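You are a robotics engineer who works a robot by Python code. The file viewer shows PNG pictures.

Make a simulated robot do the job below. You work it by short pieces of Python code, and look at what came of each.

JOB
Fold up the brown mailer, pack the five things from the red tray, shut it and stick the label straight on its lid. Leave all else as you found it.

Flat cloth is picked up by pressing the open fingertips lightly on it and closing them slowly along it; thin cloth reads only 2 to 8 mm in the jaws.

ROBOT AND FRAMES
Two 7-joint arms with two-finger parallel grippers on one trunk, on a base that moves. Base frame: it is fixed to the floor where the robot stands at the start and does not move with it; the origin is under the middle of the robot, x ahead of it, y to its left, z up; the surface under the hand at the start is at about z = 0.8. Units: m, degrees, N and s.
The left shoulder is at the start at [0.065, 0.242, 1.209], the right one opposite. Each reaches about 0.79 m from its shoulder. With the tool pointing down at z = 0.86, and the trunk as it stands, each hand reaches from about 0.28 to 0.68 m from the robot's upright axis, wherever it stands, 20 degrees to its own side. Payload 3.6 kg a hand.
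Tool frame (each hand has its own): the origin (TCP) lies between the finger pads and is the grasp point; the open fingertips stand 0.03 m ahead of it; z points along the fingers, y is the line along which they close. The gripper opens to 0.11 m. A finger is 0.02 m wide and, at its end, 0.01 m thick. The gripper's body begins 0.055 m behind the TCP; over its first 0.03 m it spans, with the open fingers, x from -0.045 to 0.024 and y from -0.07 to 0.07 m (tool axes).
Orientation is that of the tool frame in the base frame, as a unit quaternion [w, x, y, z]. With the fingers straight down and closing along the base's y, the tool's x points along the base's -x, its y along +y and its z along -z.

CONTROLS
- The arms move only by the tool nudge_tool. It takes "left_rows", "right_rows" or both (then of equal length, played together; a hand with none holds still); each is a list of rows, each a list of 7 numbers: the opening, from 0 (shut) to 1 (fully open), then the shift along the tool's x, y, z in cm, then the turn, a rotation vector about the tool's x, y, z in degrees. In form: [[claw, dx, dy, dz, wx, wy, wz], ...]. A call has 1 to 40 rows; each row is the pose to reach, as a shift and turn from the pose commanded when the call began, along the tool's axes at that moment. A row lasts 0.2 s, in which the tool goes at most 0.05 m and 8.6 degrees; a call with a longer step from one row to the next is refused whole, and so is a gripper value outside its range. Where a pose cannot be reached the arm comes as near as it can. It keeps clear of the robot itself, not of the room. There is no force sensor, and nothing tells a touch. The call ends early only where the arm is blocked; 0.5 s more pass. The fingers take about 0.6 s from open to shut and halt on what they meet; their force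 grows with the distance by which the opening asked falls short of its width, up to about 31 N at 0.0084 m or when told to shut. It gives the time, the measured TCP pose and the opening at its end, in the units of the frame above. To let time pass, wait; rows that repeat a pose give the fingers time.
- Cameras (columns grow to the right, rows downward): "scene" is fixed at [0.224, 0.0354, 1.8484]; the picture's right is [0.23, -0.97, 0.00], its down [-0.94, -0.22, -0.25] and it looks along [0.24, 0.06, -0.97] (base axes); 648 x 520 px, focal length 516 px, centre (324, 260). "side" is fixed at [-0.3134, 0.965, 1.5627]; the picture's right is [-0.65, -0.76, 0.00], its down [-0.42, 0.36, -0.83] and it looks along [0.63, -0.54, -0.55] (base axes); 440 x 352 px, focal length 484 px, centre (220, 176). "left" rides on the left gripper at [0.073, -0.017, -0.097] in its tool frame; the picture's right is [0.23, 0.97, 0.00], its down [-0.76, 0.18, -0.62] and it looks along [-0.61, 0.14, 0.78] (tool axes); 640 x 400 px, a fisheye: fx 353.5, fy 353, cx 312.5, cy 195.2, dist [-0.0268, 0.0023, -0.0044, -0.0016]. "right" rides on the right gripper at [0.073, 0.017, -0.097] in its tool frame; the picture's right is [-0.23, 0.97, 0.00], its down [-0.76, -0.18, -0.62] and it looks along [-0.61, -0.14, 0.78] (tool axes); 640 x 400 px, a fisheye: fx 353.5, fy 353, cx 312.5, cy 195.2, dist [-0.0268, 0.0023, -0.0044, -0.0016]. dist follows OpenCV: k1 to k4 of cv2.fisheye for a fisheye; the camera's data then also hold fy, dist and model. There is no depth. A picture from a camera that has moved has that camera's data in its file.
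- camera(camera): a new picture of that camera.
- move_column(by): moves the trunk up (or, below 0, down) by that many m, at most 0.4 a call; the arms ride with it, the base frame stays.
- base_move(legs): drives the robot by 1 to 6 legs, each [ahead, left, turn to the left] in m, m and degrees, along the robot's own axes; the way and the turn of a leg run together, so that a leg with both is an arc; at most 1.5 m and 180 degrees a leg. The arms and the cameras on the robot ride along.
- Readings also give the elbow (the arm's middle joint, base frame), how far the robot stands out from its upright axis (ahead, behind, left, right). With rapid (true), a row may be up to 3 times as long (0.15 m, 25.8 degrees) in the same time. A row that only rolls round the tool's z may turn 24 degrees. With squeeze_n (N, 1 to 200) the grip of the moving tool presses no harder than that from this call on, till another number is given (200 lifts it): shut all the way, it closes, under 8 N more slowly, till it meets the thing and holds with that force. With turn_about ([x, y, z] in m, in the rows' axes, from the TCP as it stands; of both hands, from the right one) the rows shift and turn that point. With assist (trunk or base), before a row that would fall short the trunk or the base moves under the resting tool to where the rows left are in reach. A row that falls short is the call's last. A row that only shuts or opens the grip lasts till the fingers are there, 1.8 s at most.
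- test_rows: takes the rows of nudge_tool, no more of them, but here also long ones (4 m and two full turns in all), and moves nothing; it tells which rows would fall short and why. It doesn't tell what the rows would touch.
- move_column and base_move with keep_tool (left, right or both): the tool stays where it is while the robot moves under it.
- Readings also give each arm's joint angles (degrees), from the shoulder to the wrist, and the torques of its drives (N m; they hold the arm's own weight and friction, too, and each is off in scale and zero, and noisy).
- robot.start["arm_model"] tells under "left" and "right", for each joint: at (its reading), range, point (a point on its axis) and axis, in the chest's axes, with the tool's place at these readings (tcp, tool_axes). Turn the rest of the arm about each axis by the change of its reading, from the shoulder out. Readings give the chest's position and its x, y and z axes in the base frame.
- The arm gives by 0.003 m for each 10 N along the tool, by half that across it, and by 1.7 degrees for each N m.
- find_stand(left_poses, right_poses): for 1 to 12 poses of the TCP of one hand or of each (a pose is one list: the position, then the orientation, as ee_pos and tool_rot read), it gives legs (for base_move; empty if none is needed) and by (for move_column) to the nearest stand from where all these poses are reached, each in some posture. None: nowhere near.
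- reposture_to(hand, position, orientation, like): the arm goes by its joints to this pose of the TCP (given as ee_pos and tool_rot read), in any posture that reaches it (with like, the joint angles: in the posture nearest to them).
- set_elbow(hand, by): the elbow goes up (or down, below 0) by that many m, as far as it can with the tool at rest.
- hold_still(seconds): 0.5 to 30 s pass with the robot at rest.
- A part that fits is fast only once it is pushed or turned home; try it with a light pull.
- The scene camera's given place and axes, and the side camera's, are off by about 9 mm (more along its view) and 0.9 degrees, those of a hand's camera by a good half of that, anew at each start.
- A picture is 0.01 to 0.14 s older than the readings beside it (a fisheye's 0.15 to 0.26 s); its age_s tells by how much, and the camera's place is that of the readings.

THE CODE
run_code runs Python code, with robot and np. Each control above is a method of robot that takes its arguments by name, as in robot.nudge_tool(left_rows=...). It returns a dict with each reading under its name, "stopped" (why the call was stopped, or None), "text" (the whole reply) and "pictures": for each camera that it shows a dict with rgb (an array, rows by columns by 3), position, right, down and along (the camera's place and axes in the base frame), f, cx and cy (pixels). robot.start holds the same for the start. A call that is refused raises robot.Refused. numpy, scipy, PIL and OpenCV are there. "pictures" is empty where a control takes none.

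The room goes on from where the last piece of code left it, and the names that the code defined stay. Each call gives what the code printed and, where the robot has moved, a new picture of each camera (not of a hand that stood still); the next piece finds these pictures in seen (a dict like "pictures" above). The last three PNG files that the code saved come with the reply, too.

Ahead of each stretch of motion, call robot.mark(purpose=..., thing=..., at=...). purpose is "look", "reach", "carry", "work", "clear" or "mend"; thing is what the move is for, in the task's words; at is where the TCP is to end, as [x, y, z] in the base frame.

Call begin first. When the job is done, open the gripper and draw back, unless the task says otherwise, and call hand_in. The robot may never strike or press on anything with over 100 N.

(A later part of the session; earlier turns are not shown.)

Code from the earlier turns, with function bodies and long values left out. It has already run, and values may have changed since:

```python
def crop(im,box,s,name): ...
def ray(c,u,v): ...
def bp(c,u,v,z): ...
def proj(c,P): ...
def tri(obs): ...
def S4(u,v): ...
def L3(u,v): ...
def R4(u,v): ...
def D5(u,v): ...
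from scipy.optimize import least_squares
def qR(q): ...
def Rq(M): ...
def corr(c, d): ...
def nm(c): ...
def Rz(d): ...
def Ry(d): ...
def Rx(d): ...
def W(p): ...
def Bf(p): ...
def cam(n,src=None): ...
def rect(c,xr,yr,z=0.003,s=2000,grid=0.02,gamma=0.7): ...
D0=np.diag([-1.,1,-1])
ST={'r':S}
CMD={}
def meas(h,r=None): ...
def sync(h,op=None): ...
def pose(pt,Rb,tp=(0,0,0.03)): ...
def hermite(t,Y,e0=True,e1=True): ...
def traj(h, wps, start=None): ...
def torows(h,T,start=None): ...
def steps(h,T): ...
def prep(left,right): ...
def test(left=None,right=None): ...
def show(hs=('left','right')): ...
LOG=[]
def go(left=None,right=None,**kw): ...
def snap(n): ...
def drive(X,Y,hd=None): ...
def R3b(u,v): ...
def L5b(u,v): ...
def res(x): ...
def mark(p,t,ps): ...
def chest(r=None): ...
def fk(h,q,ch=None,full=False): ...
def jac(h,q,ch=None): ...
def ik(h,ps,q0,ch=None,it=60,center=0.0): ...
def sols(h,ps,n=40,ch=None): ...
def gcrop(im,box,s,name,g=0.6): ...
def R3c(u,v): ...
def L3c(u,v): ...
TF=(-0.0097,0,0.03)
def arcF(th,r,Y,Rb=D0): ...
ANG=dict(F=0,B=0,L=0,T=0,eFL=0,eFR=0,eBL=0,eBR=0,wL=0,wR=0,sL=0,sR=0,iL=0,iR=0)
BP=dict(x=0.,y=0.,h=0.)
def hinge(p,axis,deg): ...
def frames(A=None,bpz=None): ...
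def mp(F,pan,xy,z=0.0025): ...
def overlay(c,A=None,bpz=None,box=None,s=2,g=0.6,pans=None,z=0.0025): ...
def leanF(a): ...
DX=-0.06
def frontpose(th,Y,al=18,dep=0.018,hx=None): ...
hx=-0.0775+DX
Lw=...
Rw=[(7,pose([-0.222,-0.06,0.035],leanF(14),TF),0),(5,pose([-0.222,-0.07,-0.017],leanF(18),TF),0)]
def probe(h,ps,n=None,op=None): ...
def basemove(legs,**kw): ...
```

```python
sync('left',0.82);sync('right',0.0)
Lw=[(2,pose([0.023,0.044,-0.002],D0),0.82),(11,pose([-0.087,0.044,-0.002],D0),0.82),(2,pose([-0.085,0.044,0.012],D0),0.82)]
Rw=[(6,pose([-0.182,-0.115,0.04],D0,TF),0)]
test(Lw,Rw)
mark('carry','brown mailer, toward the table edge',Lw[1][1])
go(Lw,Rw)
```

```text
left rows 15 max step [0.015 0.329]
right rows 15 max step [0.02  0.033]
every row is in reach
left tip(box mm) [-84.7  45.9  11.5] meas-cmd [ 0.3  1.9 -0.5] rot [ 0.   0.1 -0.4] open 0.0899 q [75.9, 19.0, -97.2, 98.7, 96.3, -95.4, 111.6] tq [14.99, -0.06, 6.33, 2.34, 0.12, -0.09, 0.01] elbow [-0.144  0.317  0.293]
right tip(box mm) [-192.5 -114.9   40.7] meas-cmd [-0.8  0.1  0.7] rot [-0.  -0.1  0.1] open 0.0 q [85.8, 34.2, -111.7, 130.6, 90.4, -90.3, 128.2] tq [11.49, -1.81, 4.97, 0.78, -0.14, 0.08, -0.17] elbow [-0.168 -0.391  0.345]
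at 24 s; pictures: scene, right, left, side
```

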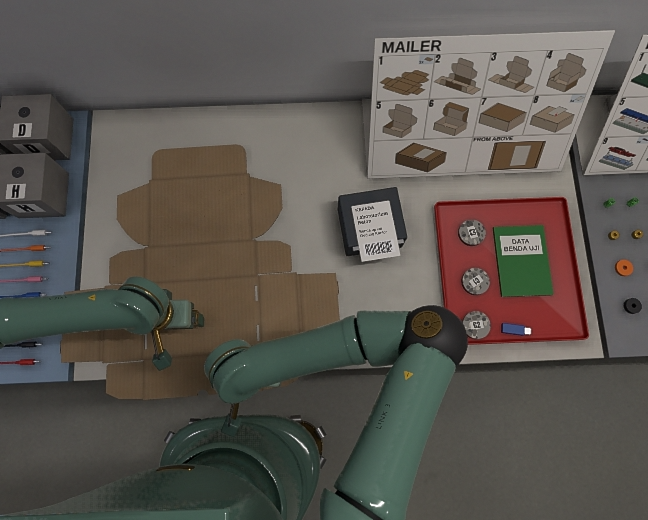

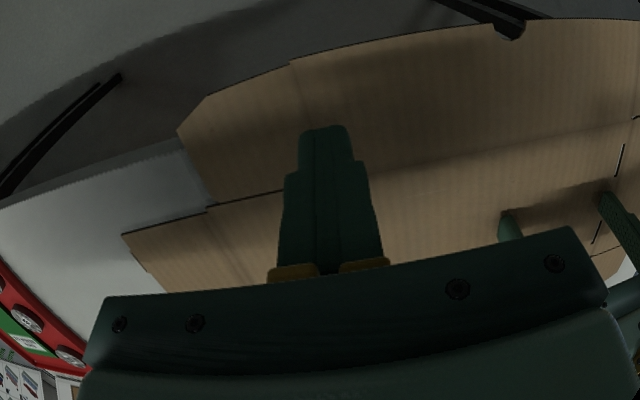

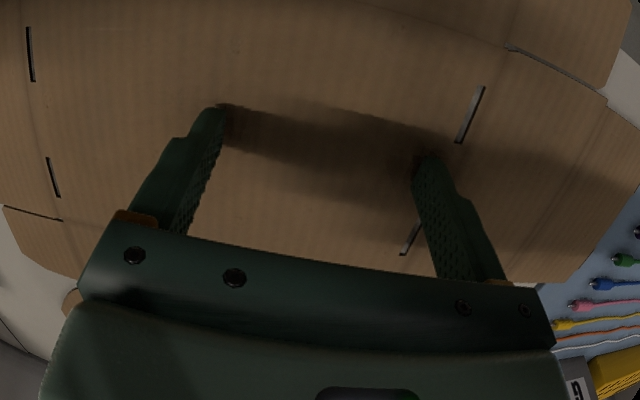

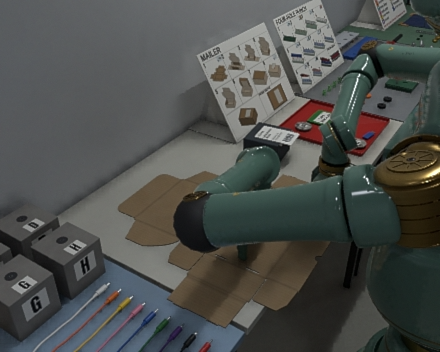

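```python
def fit(obs,params,z=0.0025,apply=True):
    # obs: (cam, panel, (x,y), (u,v))
    def un(v):
        d=dict(zip(params,v)); return {k:d[k] for k in d if k in ANG},{k:d[k]/(1 if k=='h' else 1000) for k in d if k in BP}
    def f(v):
        F=frames(*un(v)); return np.concatenate([proj(c,W(mp(F,p,xy,z)))-uv for c,p,xy,uv in obs])
    v0=[ANG[k] if k in ANG else BP[k]*(1 if k=='h' else 1000) for k in params]
    s=least_squares(f,v0,loss='soft_l1',diff_step=None,x_scale=1.0); a,b=un(s.x)
    if apply: ANG.update(a);BP.update(b)
    print(dict(zip(params,np.round(s.x,1))),'res',np.round(s.fun,1))
cl,cr,cs=cam('left'),cam('right'),cam('scene')
fit([(cl,'base',(-56.5,-112),(28.5,27)),(cl,'base',(-25,-112),(32.5,82)),(cl,'base',(25,-112),(48,157)),(cl,'base',(56.5,-112),(58,197)),(cl,'base',(-56.5,112),(482,86)),(cl,'base',(-25,112),(458,143)),(cl,'base',(56.5,112),(402,255)),
(cr,'F',(-153.5,-115.5),(289,61)),(cr,'eFR',(-136,-188),(176,131)),(cr,'iR',(-70.5,-277.3),(121,235))],['x','y','h'])
overlay(cs,box=(40,120,360,420),s=4).save('a.png');overlay(cr,s=2).save('b.png')
print([Bf(bp(cr,u,v,0.8)) for u,v in((2,208),(90,171),(178,139))])
```

```text
{'x': np.float64(-70.3), 'y': np.float64(-4.2), 'h': np.float64(2.0)} res [ 2.  -0.4  2.9 -1.1  1.7 -0.4  2.7 -0.7 -2.4 -0.1 -2.3 -0.5 -1.3 -0.9  0.5  2.  -0.1 -0.6  0.4  0.8]
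[array([-0.1847, -0.415 ,  0.    ]), array([-0.1896, -0.2757,  0.    ]), array([-0.193 , -0.1995,  0.    ])]
at 24 s; pictures: a.png, b.png
```

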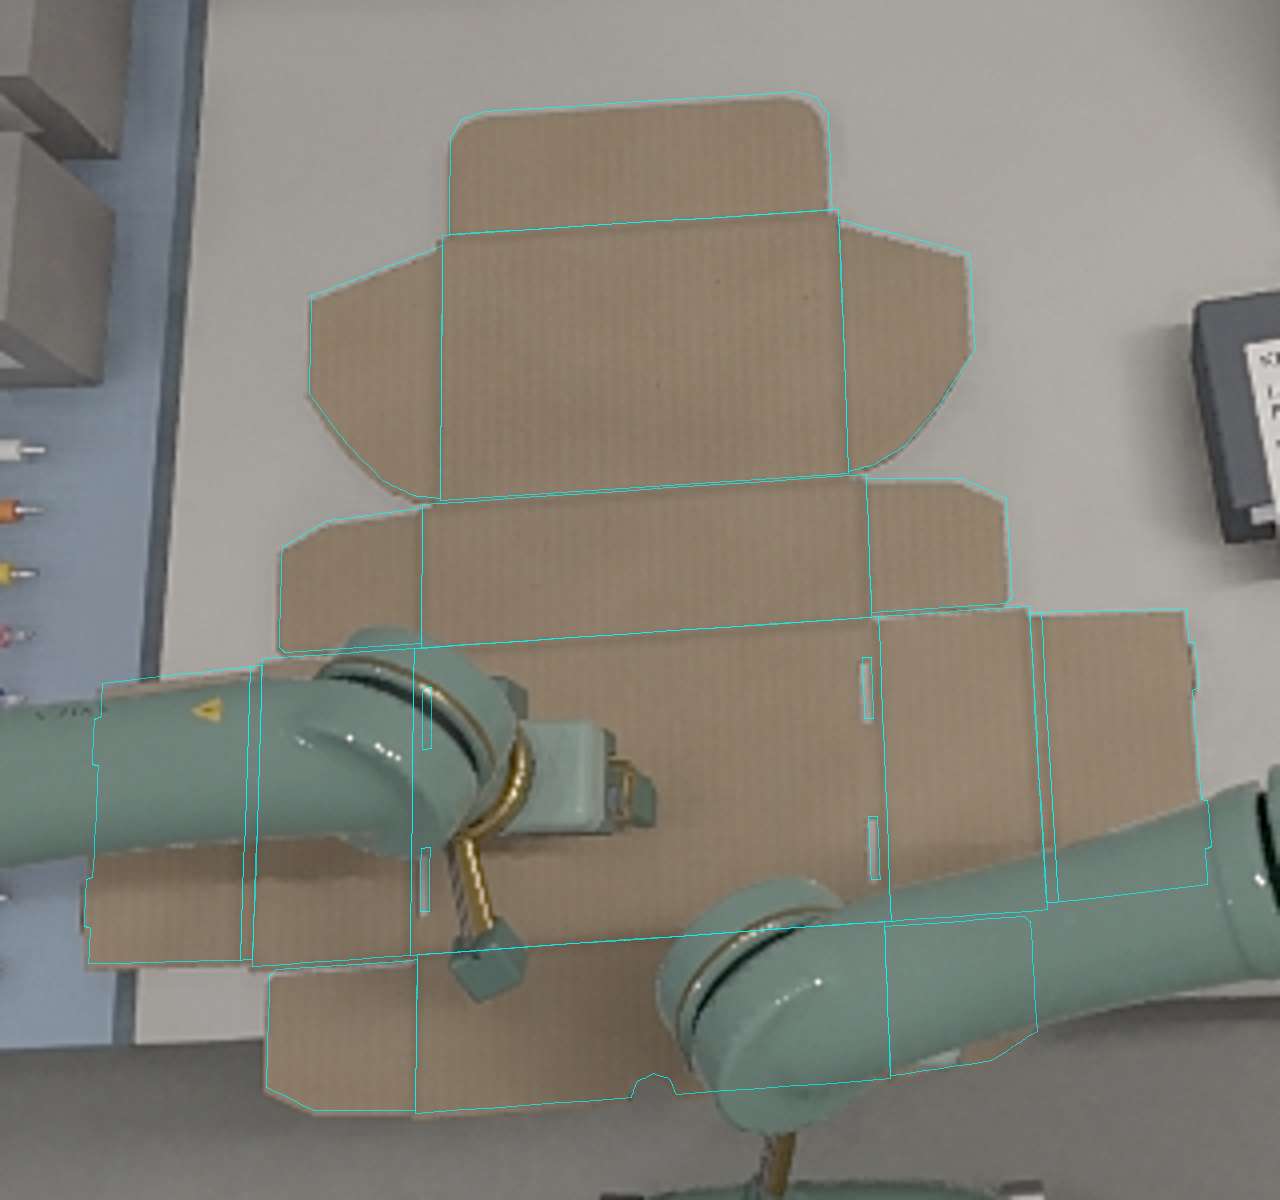

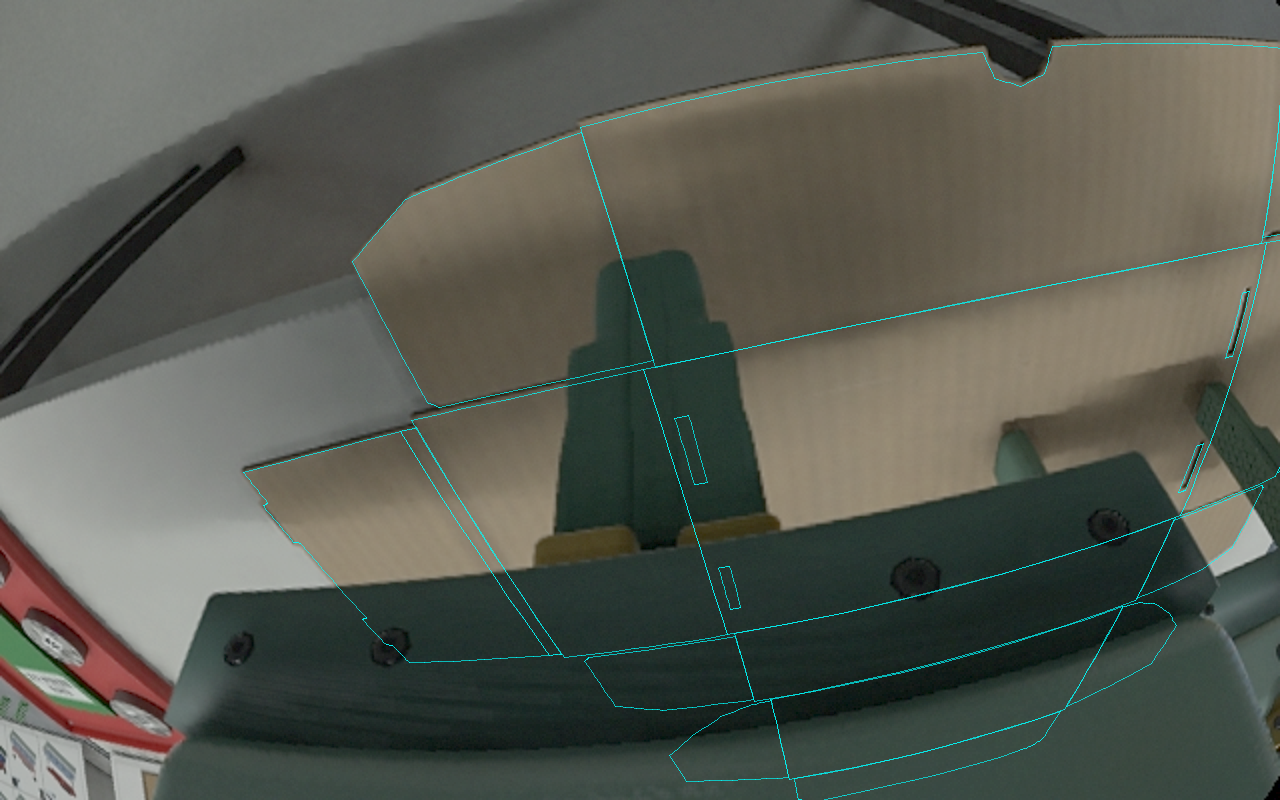

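```python
def B2T(p): return np.asarray(p,float)@Rz(BP['h']).T+[BP['x'],BP['y'],0]
def T2B(p): return (np.asarray(p,float)-[BP['x'],BP['y'],0])@Rz(BP['h'])
def bpose(pt,Rb,tp=(0,0,0.03)): return pose(B2T(pt),Rz(BP['h'])@Rb,tp)
def tipB(h,tp=(0,0,0.03)):
    p,M=meas(h); return T2B(Bf(p+M@np.array(tp)))*1000
def frontpose(th,Y,al=18,dep=0.018,hx=-0.0775):
    t=np.radians(th);a=np.radians(al)
    if th<90-al: p=np.array([hx-0.0765*np.cos(t)+dep*np.sin(a),Y,0.0765*np.sin(t)-dep*np.cos(a)])
    else: rr=0.0765-dep; p=np.array([hx-rr*np.cos(t),Y,rr*np.sin(t)])
    return bpose(p,leanF(al),TF)
mark('reach','front wall of the mailer',frontpose(0,-0.08))
basemove([[-0.06,0,0]])
Lw=[(5,bpose([0.04,0.045,0.014],D0),0.82),(3,bpose([0.045,0.045,-0.004],D0),0.82)]
Rw=[(4,bpose([-0.166,-0.09,0.012],leanF(14),TF),0),(4,bpose([-0.158,-0.08,-0.02],leanF(18),TF),0)]
Rw2=[(2,frontpose(a,-0.08-0.01*a/115),0) for a in (0,14,28,42,56,72,86,100)]+[(3,frontpose(112,-0.09),0)]
test(Lw,Rw+Rw2)
```

```text
None time: 24.5
 [-0.5517  0.0035 -0.8   ] 15.3
left tip(box mm) [-143.1   46.1    9.3] meas-cmd [ 0.3  0.6 -2.7] rot [ 0.   0.2 -0.7] open 0.0899 q [75.9, 19.0, -97.2, 98.7, 96.3, -95.4, 111.6] tq [14.77, -0.55, 6.46, 2.26, 0.15, -0.08, 0.01] elbow [-0.207  0.323  0.295]
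right tip(box mm) [-249.6 -114.4   38.6] meas-cmd [-0.4 -0.4 -1.4] rot [-0.1  0.1 -0.3] open 0.0 q [85.8, 34.2, -111.8, 130.5, 90.4, -90.3, 128.2] tq [12.45, -1.34, 5.27, 0.93, -0.03, 0.13, -0.24] elbow [-0.221 -0.392  0.345]
left rows 27 max step [0.032 0.511]
right rows 27 max step [0.011 4.755]
every row is in reach
at 25 s; pictures: scene, right, left, side
```

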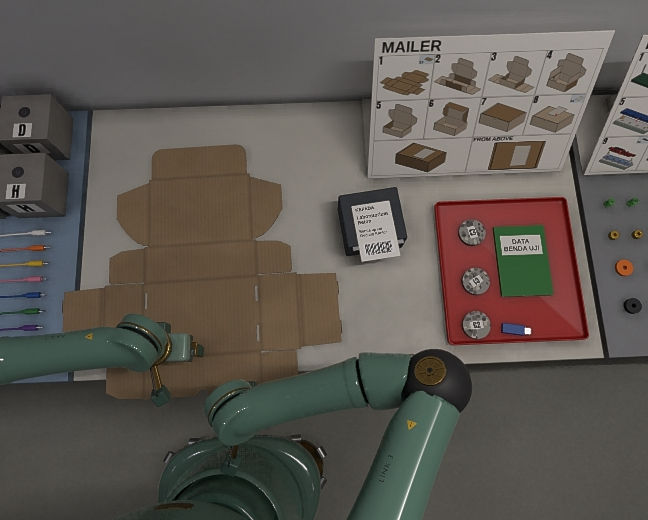

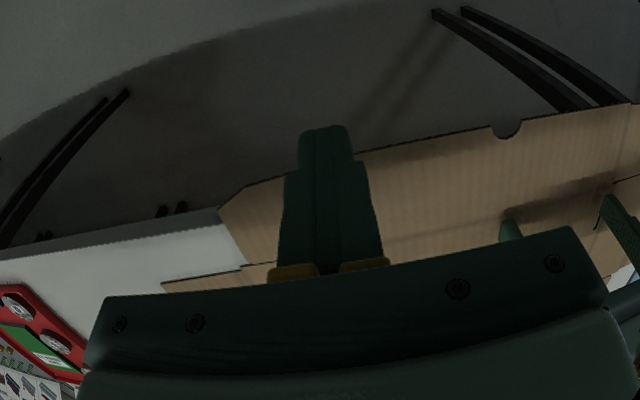

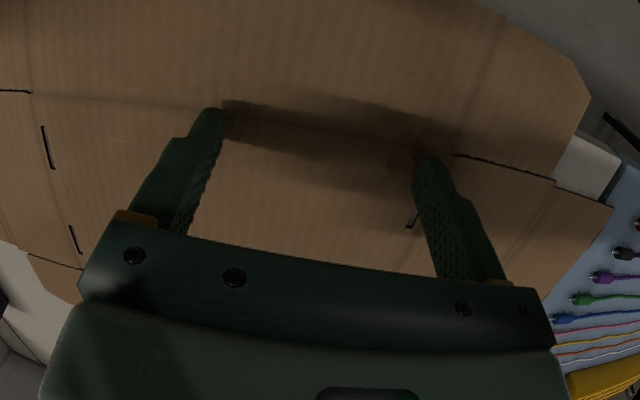

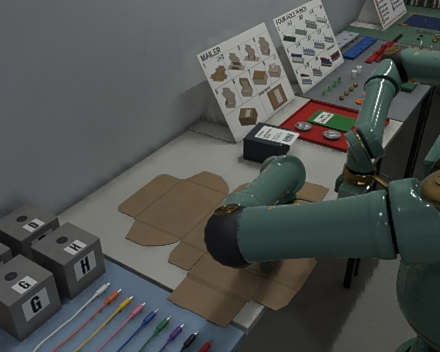

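```python
sync('left',0.82);sync('right',0.0)
mark('work','front wall of the mailer',Rw2[-1][1])
go(Lw,Rw+Rw2)
print(tipB('right',TF))
```

```text
left tip(box mm) [-27.   42.2   2.8] meas-cmd [-0.1 -0.1  6.8] rot [ 0.  -0.6  0.5] open 0.0898 q [75.7, 8.9, -90.8, 65.5, 99.2, -92.5, 88.8] tq [11.6, -2.11, 2.97, 2.01, 0.56, -0.11, -0.08] elbow [-0.196  0.267  0.296]
right tip(box mm) [-136.5  -95.7   53.8] meas-cmd [-4.6  0.7  2.5] rot [-0.2 -0.   0.1] open 0.0 q [87.1, 31.2, -108.6, 120.6, 77.9, -90.3, 123.0] tq [14.41, -0.7, 6.56, -1.32, -1.19, -0.38, -0.15] elbow [-0.216 -0.376  0.349]
[-60.1726 -89.072   56.7673]
at 30 s; pictures: scene, right, left, side
```

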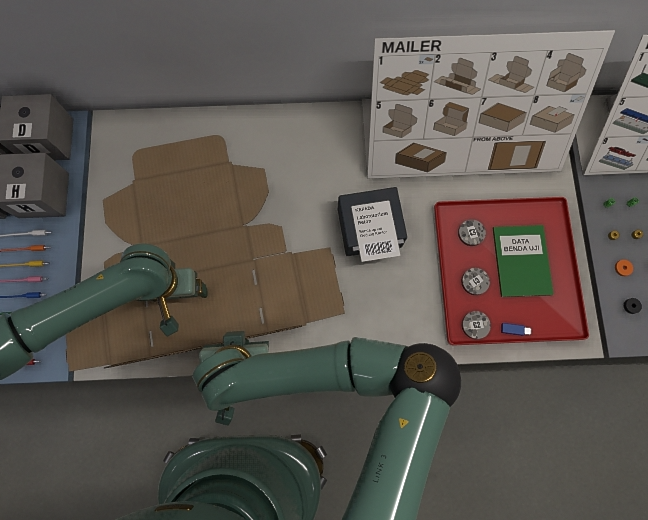

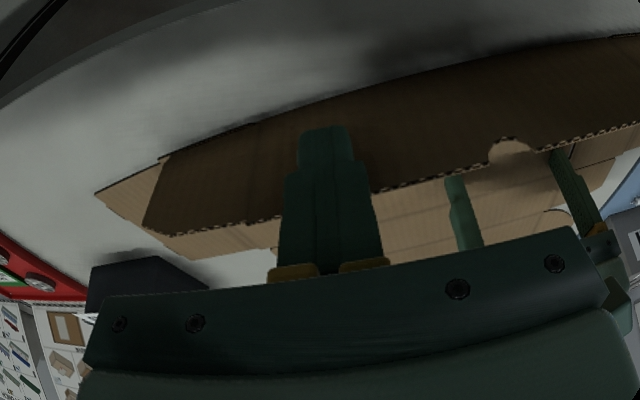

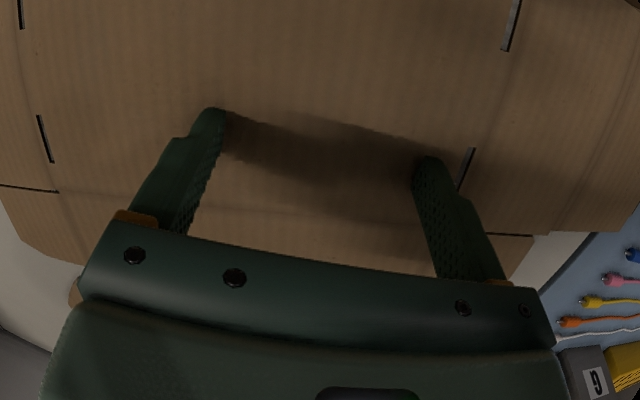

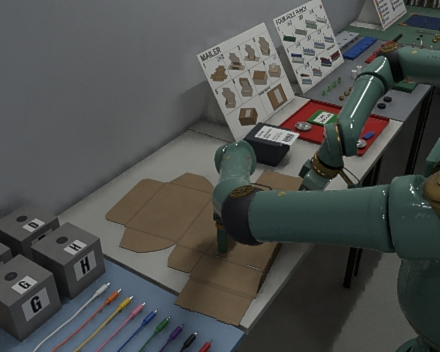

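```python
cl,cr,cs=cam('left'),cam('right'),cam('scene')
ANG['F']=90;BP['h']=9
fit([(cl,'base',(-25,-112),(21.5,29)),(cl,'base',(25,-112),(39,115)),(cl,'base',(56.5,-112),(52,162)),(cl,'base',(-25,112),(505,50)),(cl,'base',(25,112),(470,148)),
(cr,'iR',(-70.5,-277.3),(95,194)),(cr,'F',(-153.5,-11),(489,164)),(cr,'F',(-153.5,11),(534,153)),(cs,'iR',(70.5,-277.3),(329.5,248)),(cs,'iR',(-70.5,-277.3),(344,312))],['x','y','h','F'])
overlay(cs,box=(40,120,360,420),s=4).save('a.png');overlay(cr,s=2,g=0.5).save('b.png')
print(tipB('right',TF),tipB('left'))
```

```text
{'x': np.float64(-53.0), 'y': np.float64(-6.5), 'h': np.float64(9.7), 'F': np.float64(81.8)} res [ 2.  -0.8  0.7 -0.4  1.6  0.1 -1.7  0.7  0.6 -0.2 -1.1  0.7 -1.4  0.7  0.1 -0.7  0.3 -1.1  0.2  0.9]
[-88.2419 -75.0476  56.7673] [33.8745 43.6565  2.8016]
at 30 s; pictures: a.png, b.png
```

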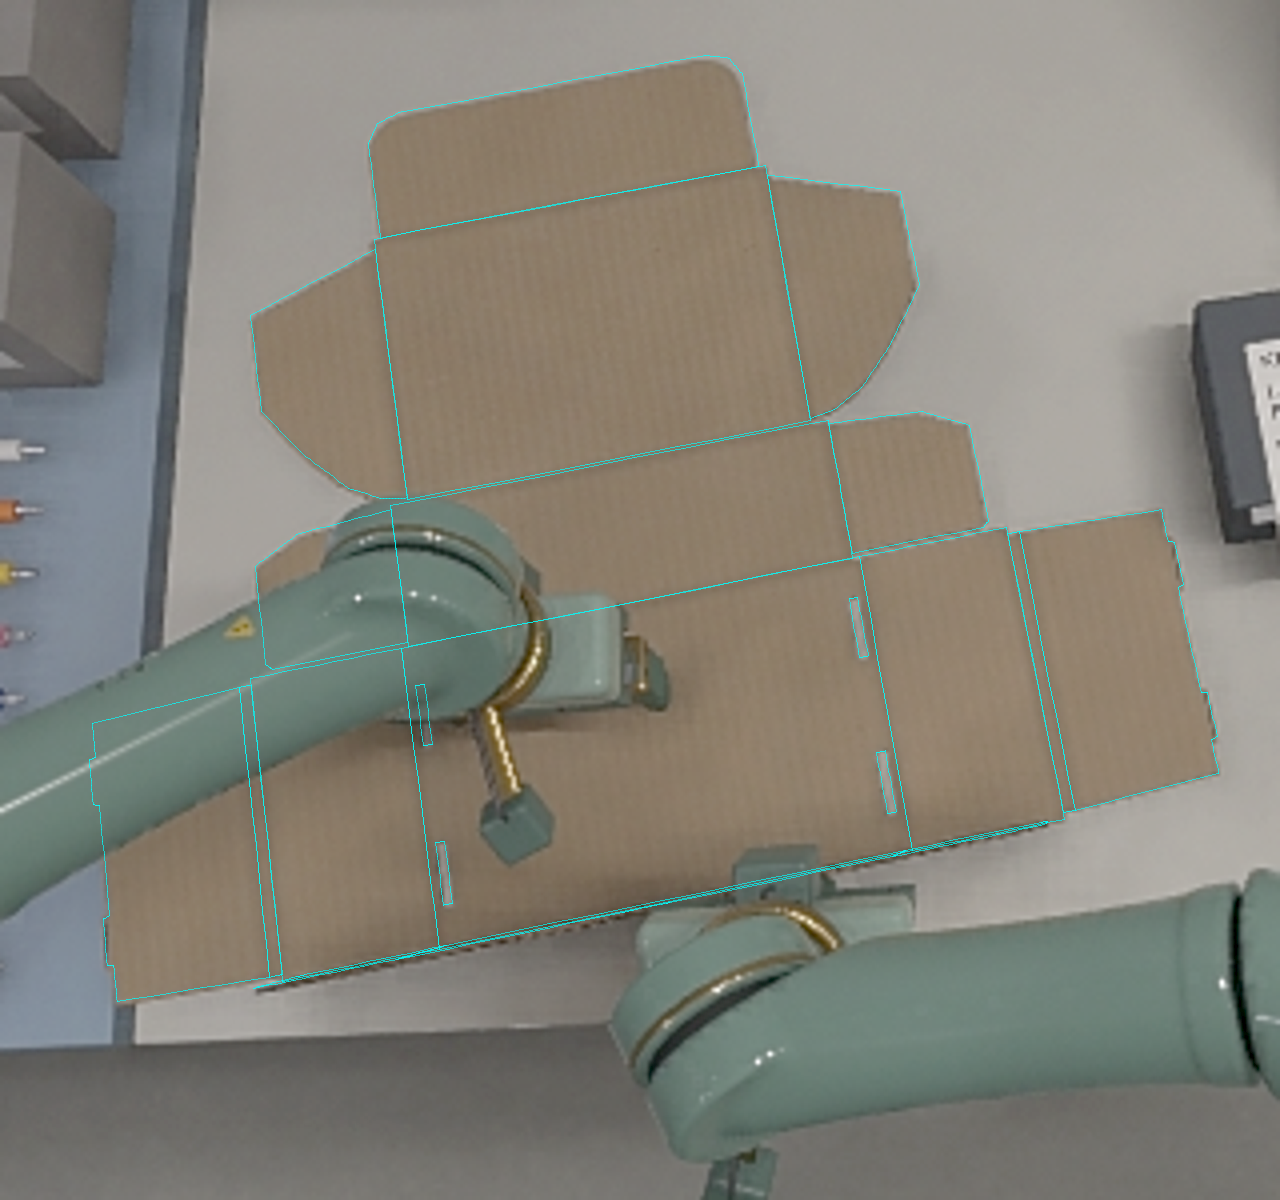

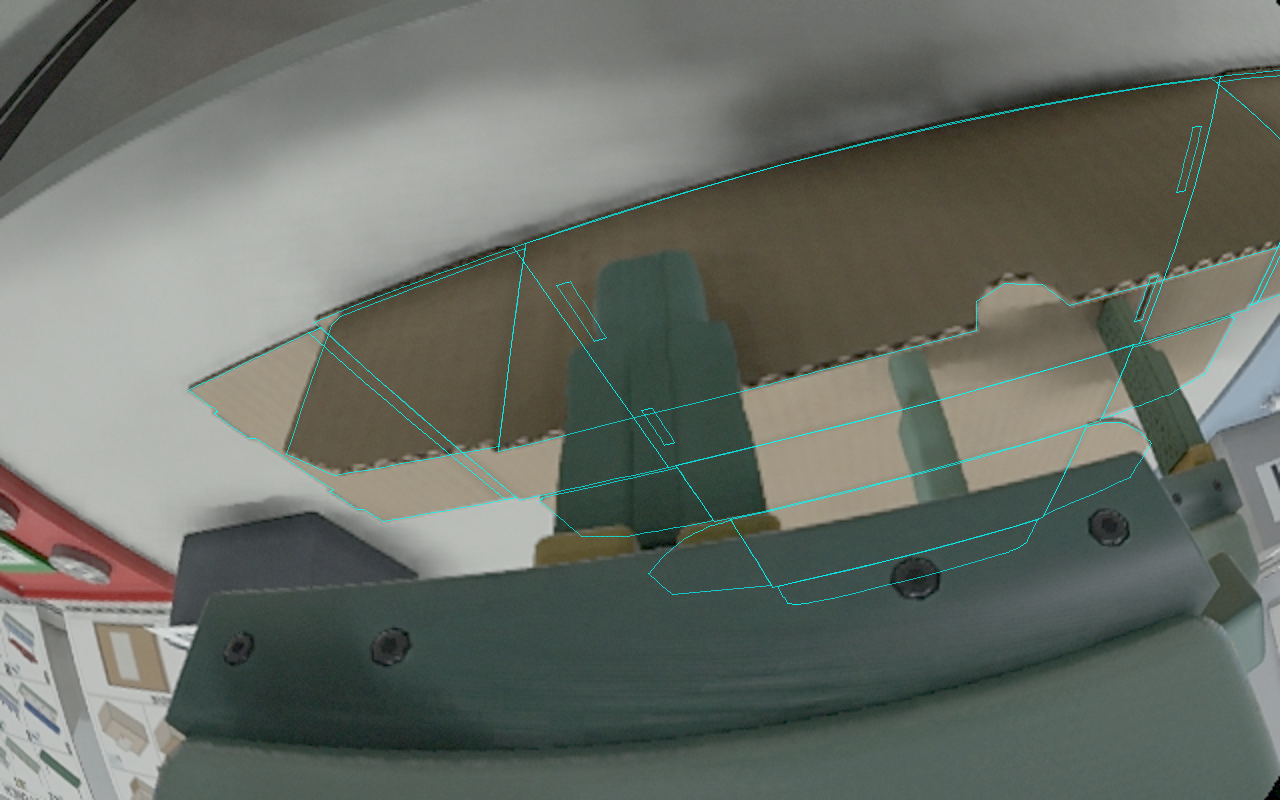

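```python
pl,Ml,_=CMD['left']
mark('work','front wall of the mailer',frontpose(120,-0.075))
go(left=[(3,(pl+[0,0,-0.010],Ml),0.82)],right=[(3,frontpose(84,-0.075),0)]+[(2,frontpose(a,-0.075),0) for a in (96,108)]+[(3,frontpose(120,-0.075),0)])
cl,cr,cs=cam('left'),cam('right'),cam('scene')
print(tipB('right',TF))
```

```text
left tip(box mm) [-26.9  42.2   2.6] meas-cmd [ 0.  -0.1 16.6] rot [ 0.  -0.7  0.5] open 0.0898 q [75.5, 8.6, -90.6, 64.7, 99.0, -92.5, 88.4] tq [2.29, -2.3, -1.2, 0.78, 0.43, 0.85, -0.14] elbow [-0.198  0.265  0.291]
right tip(box mm) [-101.1  -89.9   51.3] meas-cmd [-4.1  0.3  3.6] rot [-0.1 -0.1 -0.2] open 0.0 q [86.5, 30.9, -106.5, 113.3, 77.7, -83.8, 106.4] tq [14.61, -1.42, 6.56, -1.16, -0.98, -0.16, -0.23] elbow [-0.213 -0.373  0.348]
[-52.225  -74.0712  54.3039]
at 33 s; pictures: scene, right, side
```

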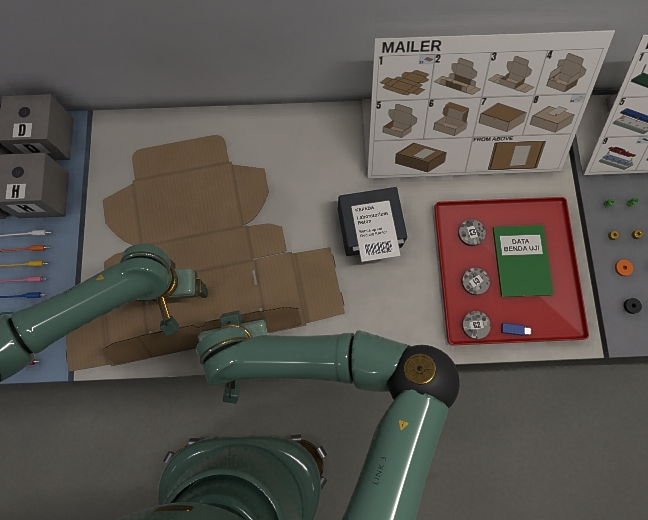

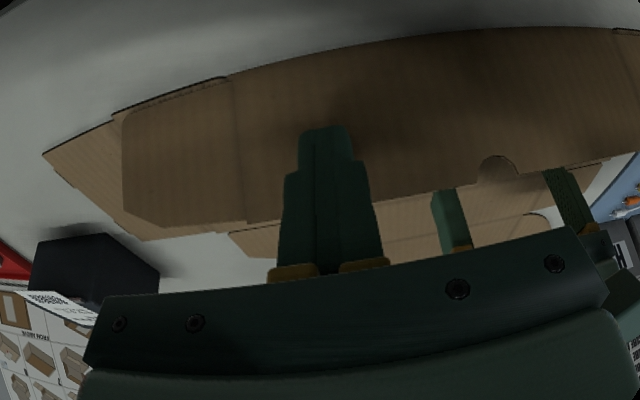

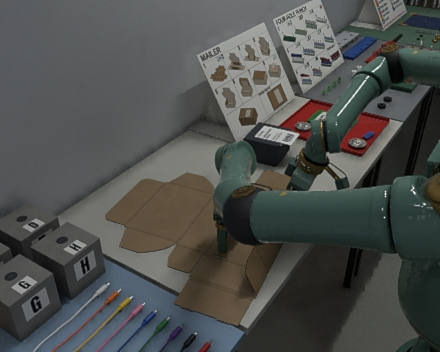

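```python
go(right=[(5,frontpose(74,-0.08),0)])
cl,cr,cs=snap('left'),cam('right'),cam('scene')
print(tipB('right',TF))
overlay(cam('side'),A={'F':80},box=(150,180,330,340),s=6).save('a.png')
overlay(cr,A={'F':80},s=2,g=0.5).save('b.png')
```

```text
left tip(box mm) [-27.   42.2   2.6] meas-cmd [-0.1 -0.2 16.6] rot [ 0.  -0.6  0.5] open 0.0898 q [75.5, 8.6, -90.6, 64.7, 99.0, -92.5, 88.4] tq [2.57, -1.69, -1.15, 0.95, 0.35, 0.96, -0.07] elbow [-0.198  0.265  0.291]
right tip(box mm) [-143.4 -103.4   54.9] meas-cmd [-2.6 -0.6  1.6] rot [-0.2 -0.1 -0.2] open 0.0 q [87.2, 34.1, -109.4, 123.0, 75.3, -86.9, 114.3] tq [13.23, -2.25, 6.11, -0.46, -0.58, -0.08, -0.18] elbow [-0.218 -0.39   0.35 ]
[-96.2563 -80.2062  57.8962]
at 35 s; pictures: scene, right, side, a.png, b.png
```

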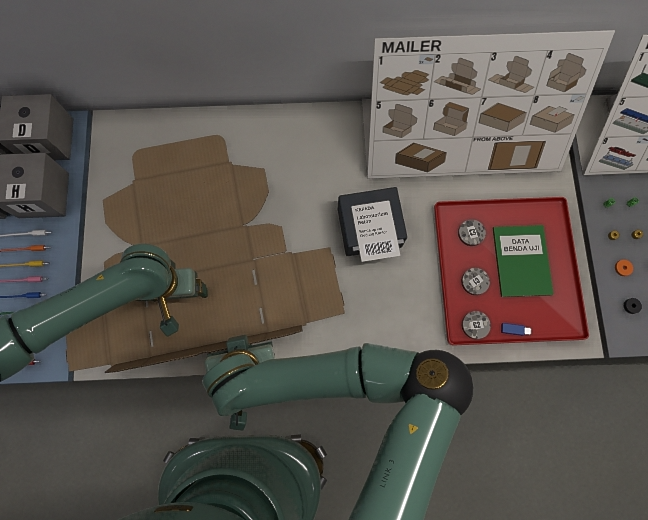

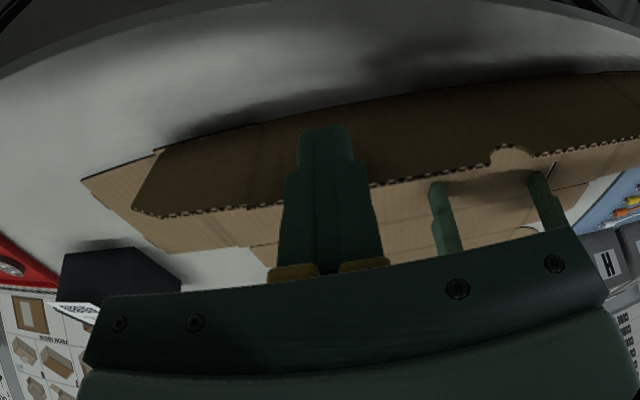

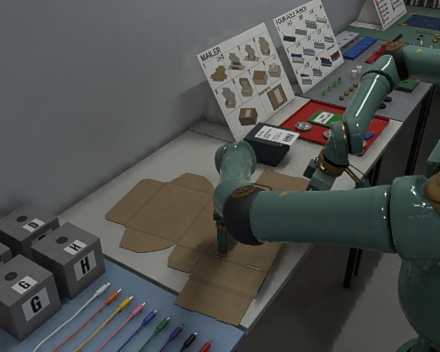

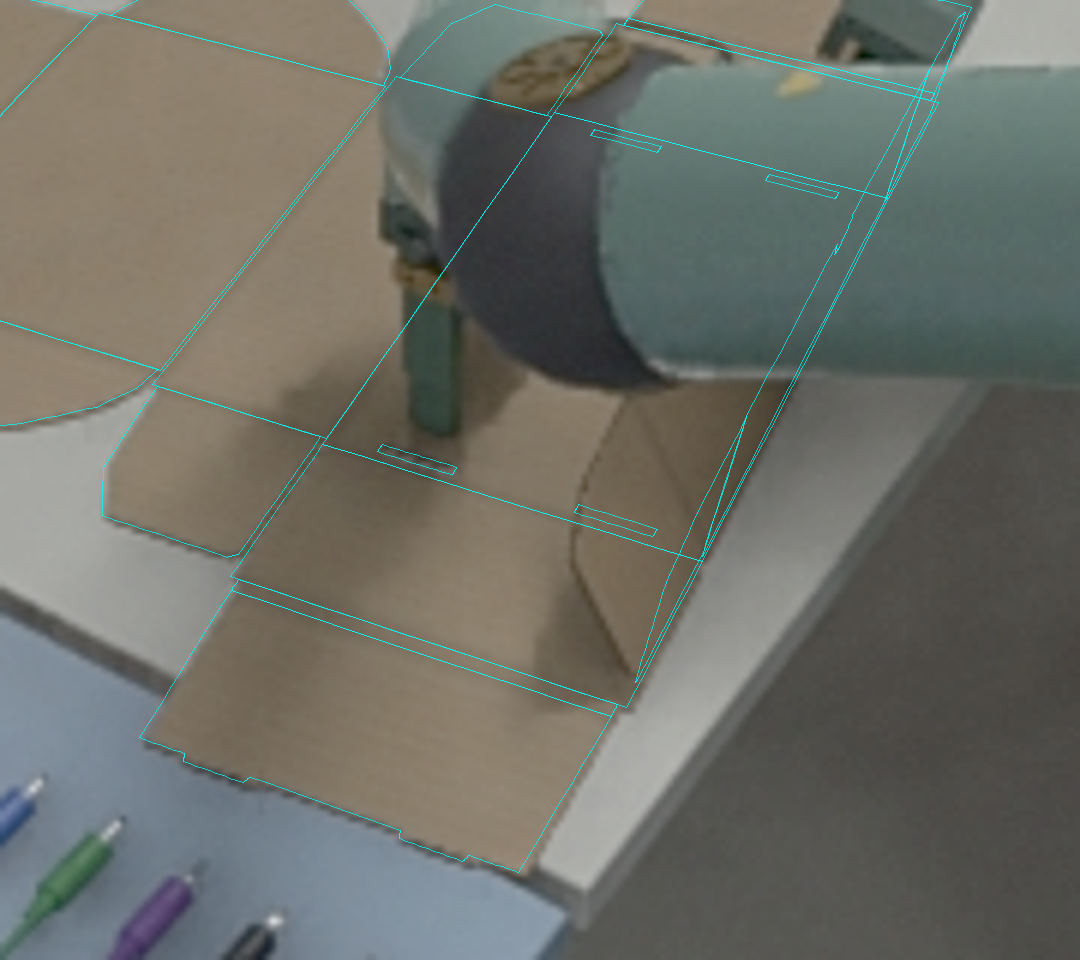

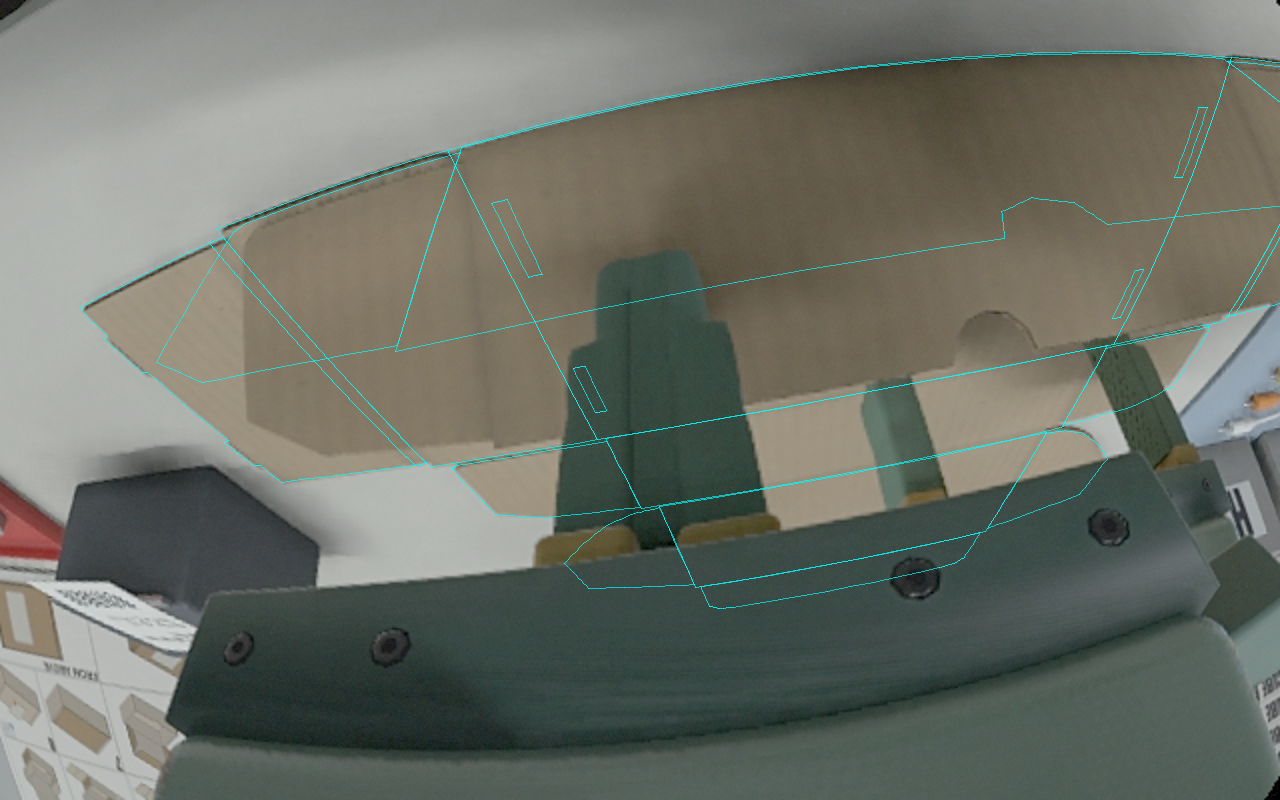

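```python
mark('clear','front wall of the mailer',frontpose(25,-0.08))
go(right=[(2,frontpose(58,-0.08),0),(2,frontpose(42,-0.08),0),(3,frontpose(25,-0.08),0)])
cr,cs,cd=snap('right'),snap('scene'),snap('side')
print(tipB('right',TF))
overlay(cd,A={'F':45},box=(150,180,330,340),s=6).save('a.png')
overlay(cr,A={'F':45},s=2,g=0.5).save('b.png')
```

```text
left tip(box mm) [-27.   42.2   2.6] meas-cmd [-0.1 -0.2 16.6] rot [ 0.  -0.6  0.5] open 0.0898 q [75.5, 8.6, -90.6, 64.7, 99.1, -92.5, 88.4] tq [2.62, -2.4, -1.36, 0.29, 0.29, 0.87, -0.13] elbow [-0.198  0.265  0.291]
right tip(box mm) [-189.4 -111.1   13.3] meas-cmd [-1.6 -0.3  1.1] rot [-0.1 -0.4 -0.2] open 0.0 q [80.1, 35.2, -113.5, 127.4, 64.7, -89.0, 121.6] tq [11.44, -1.32, 5.1, 1.55, -0.44, -0.19, -0.08] elbow [-0.234 -0.394  0.315]
[-142.8991  -80.0242   16.3815]
at 36 s; pictures: scene, right, side, a.png, b.png
```

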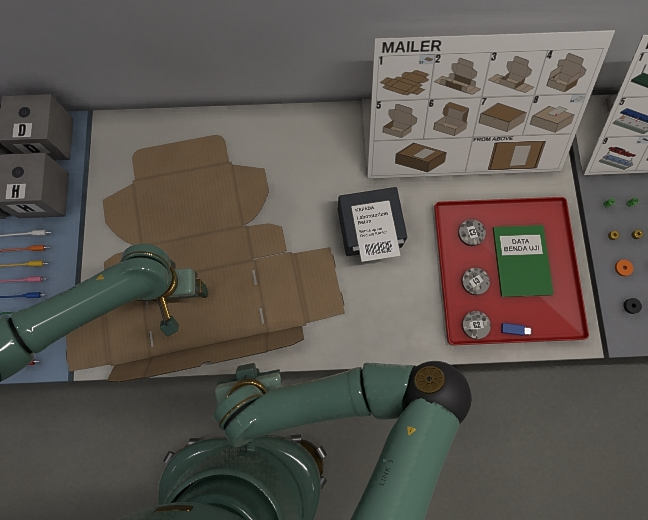

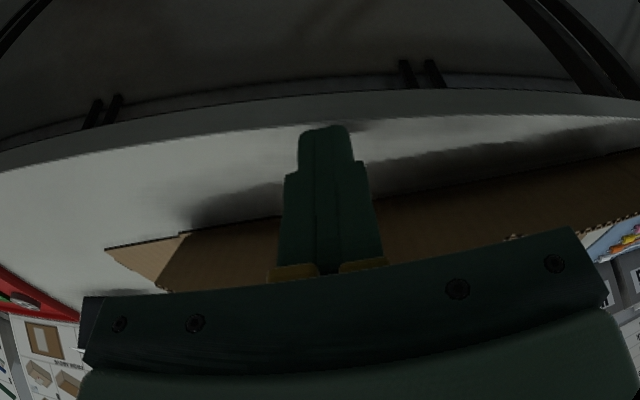

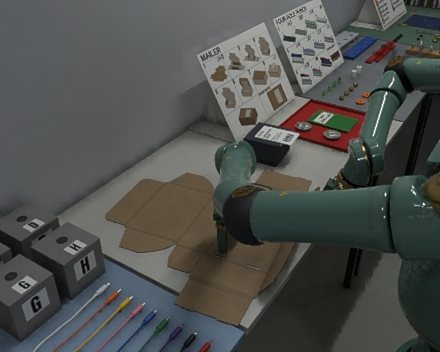

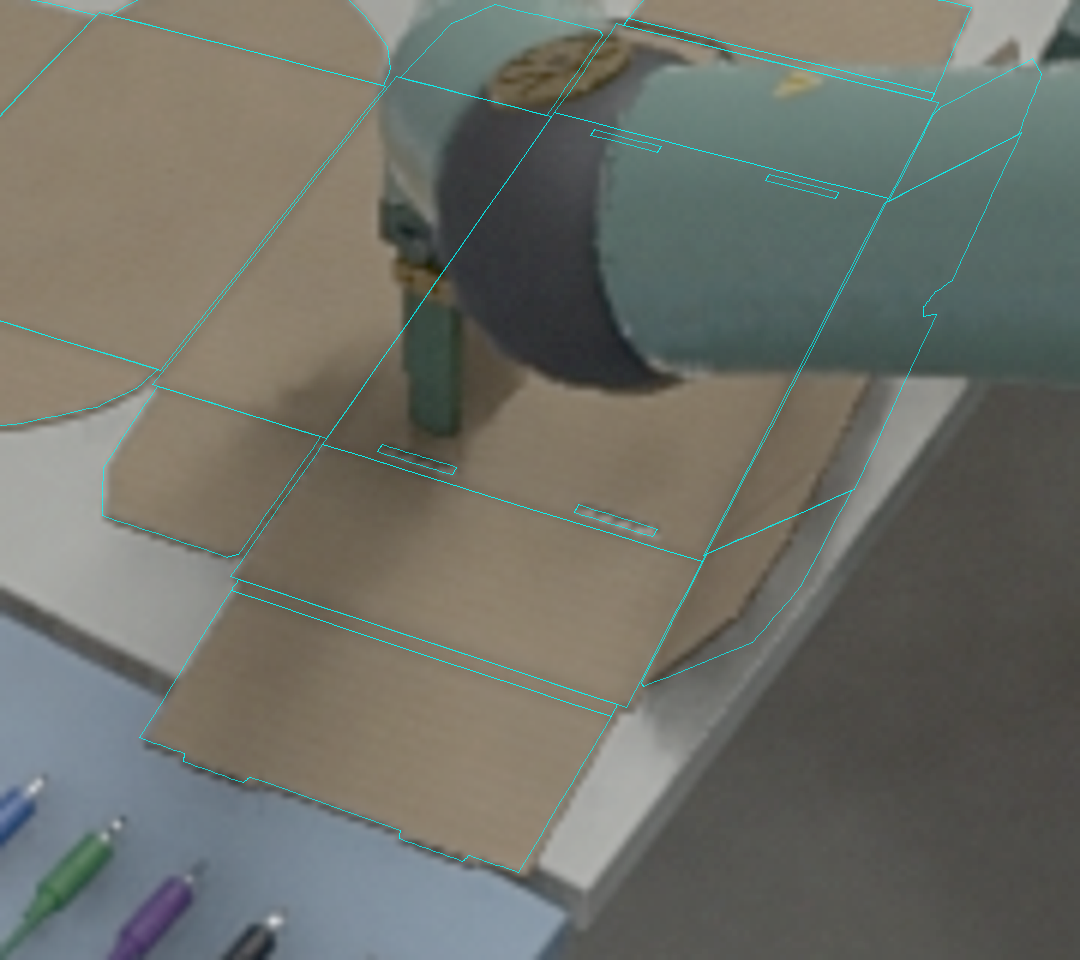

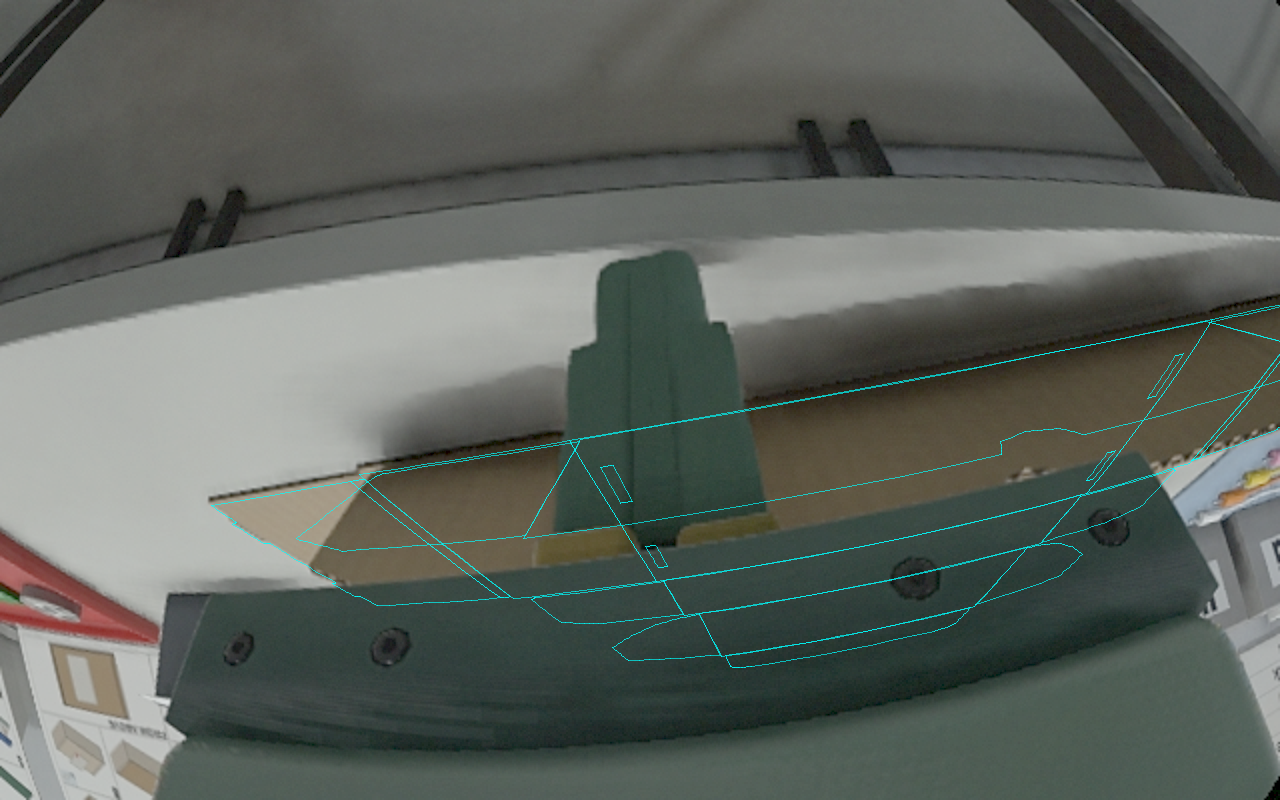

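```python
ANG['F']=60
fit([(cd,'eFL',(-136,188),(150+738/6-.5,180+618/6-.5)),(cr,'eFR',(-136,-188),(155,285))],['F'])
overlay(cs,box=(40,220,360,420),s=4).save('a.png')
r=robot.hold_still(seconds=2); ST['r']=r; show()
cd2=snap('side');cs2=snap('scene')
overlay(cd2,box=(150,180,330,340),s=6).save('b.png')
```

```text
{'F': np.float64(55.4)} res [-1.3  0.6 -0.2  0. ]
left tip(box mm) [-27.   42.2   2.6] meas-cmd [-0.1 -0.2 16.6] rot [ 0.  -0.6  0.5] open 0.0898 q [75.5, 8.6, -90.6, 64.7, 99.1, -92.5, 88.4] tq [2.56, -1.91, -1.06, 0.62, 0.32, 0.92, -0.11] elbow [-0.198  0.265  0.291]
right tip(box mm) [-189.4 -111.1   13.4] meas-cmd [-1.6 -0.3  1.2] rot [-0.1 -0.4 -0.2] open 0.0 q [80.1, 35.2, -113.5, 127.4, 64.7, -89.0, 121.6] tq [11.73, -1.4, 5.02, 1.33, -0.39, -0.08, -0.15] elbow [-0.234 -0.394  0.315]
at 38 s; pictures: scene, side, a.png, b.png
```

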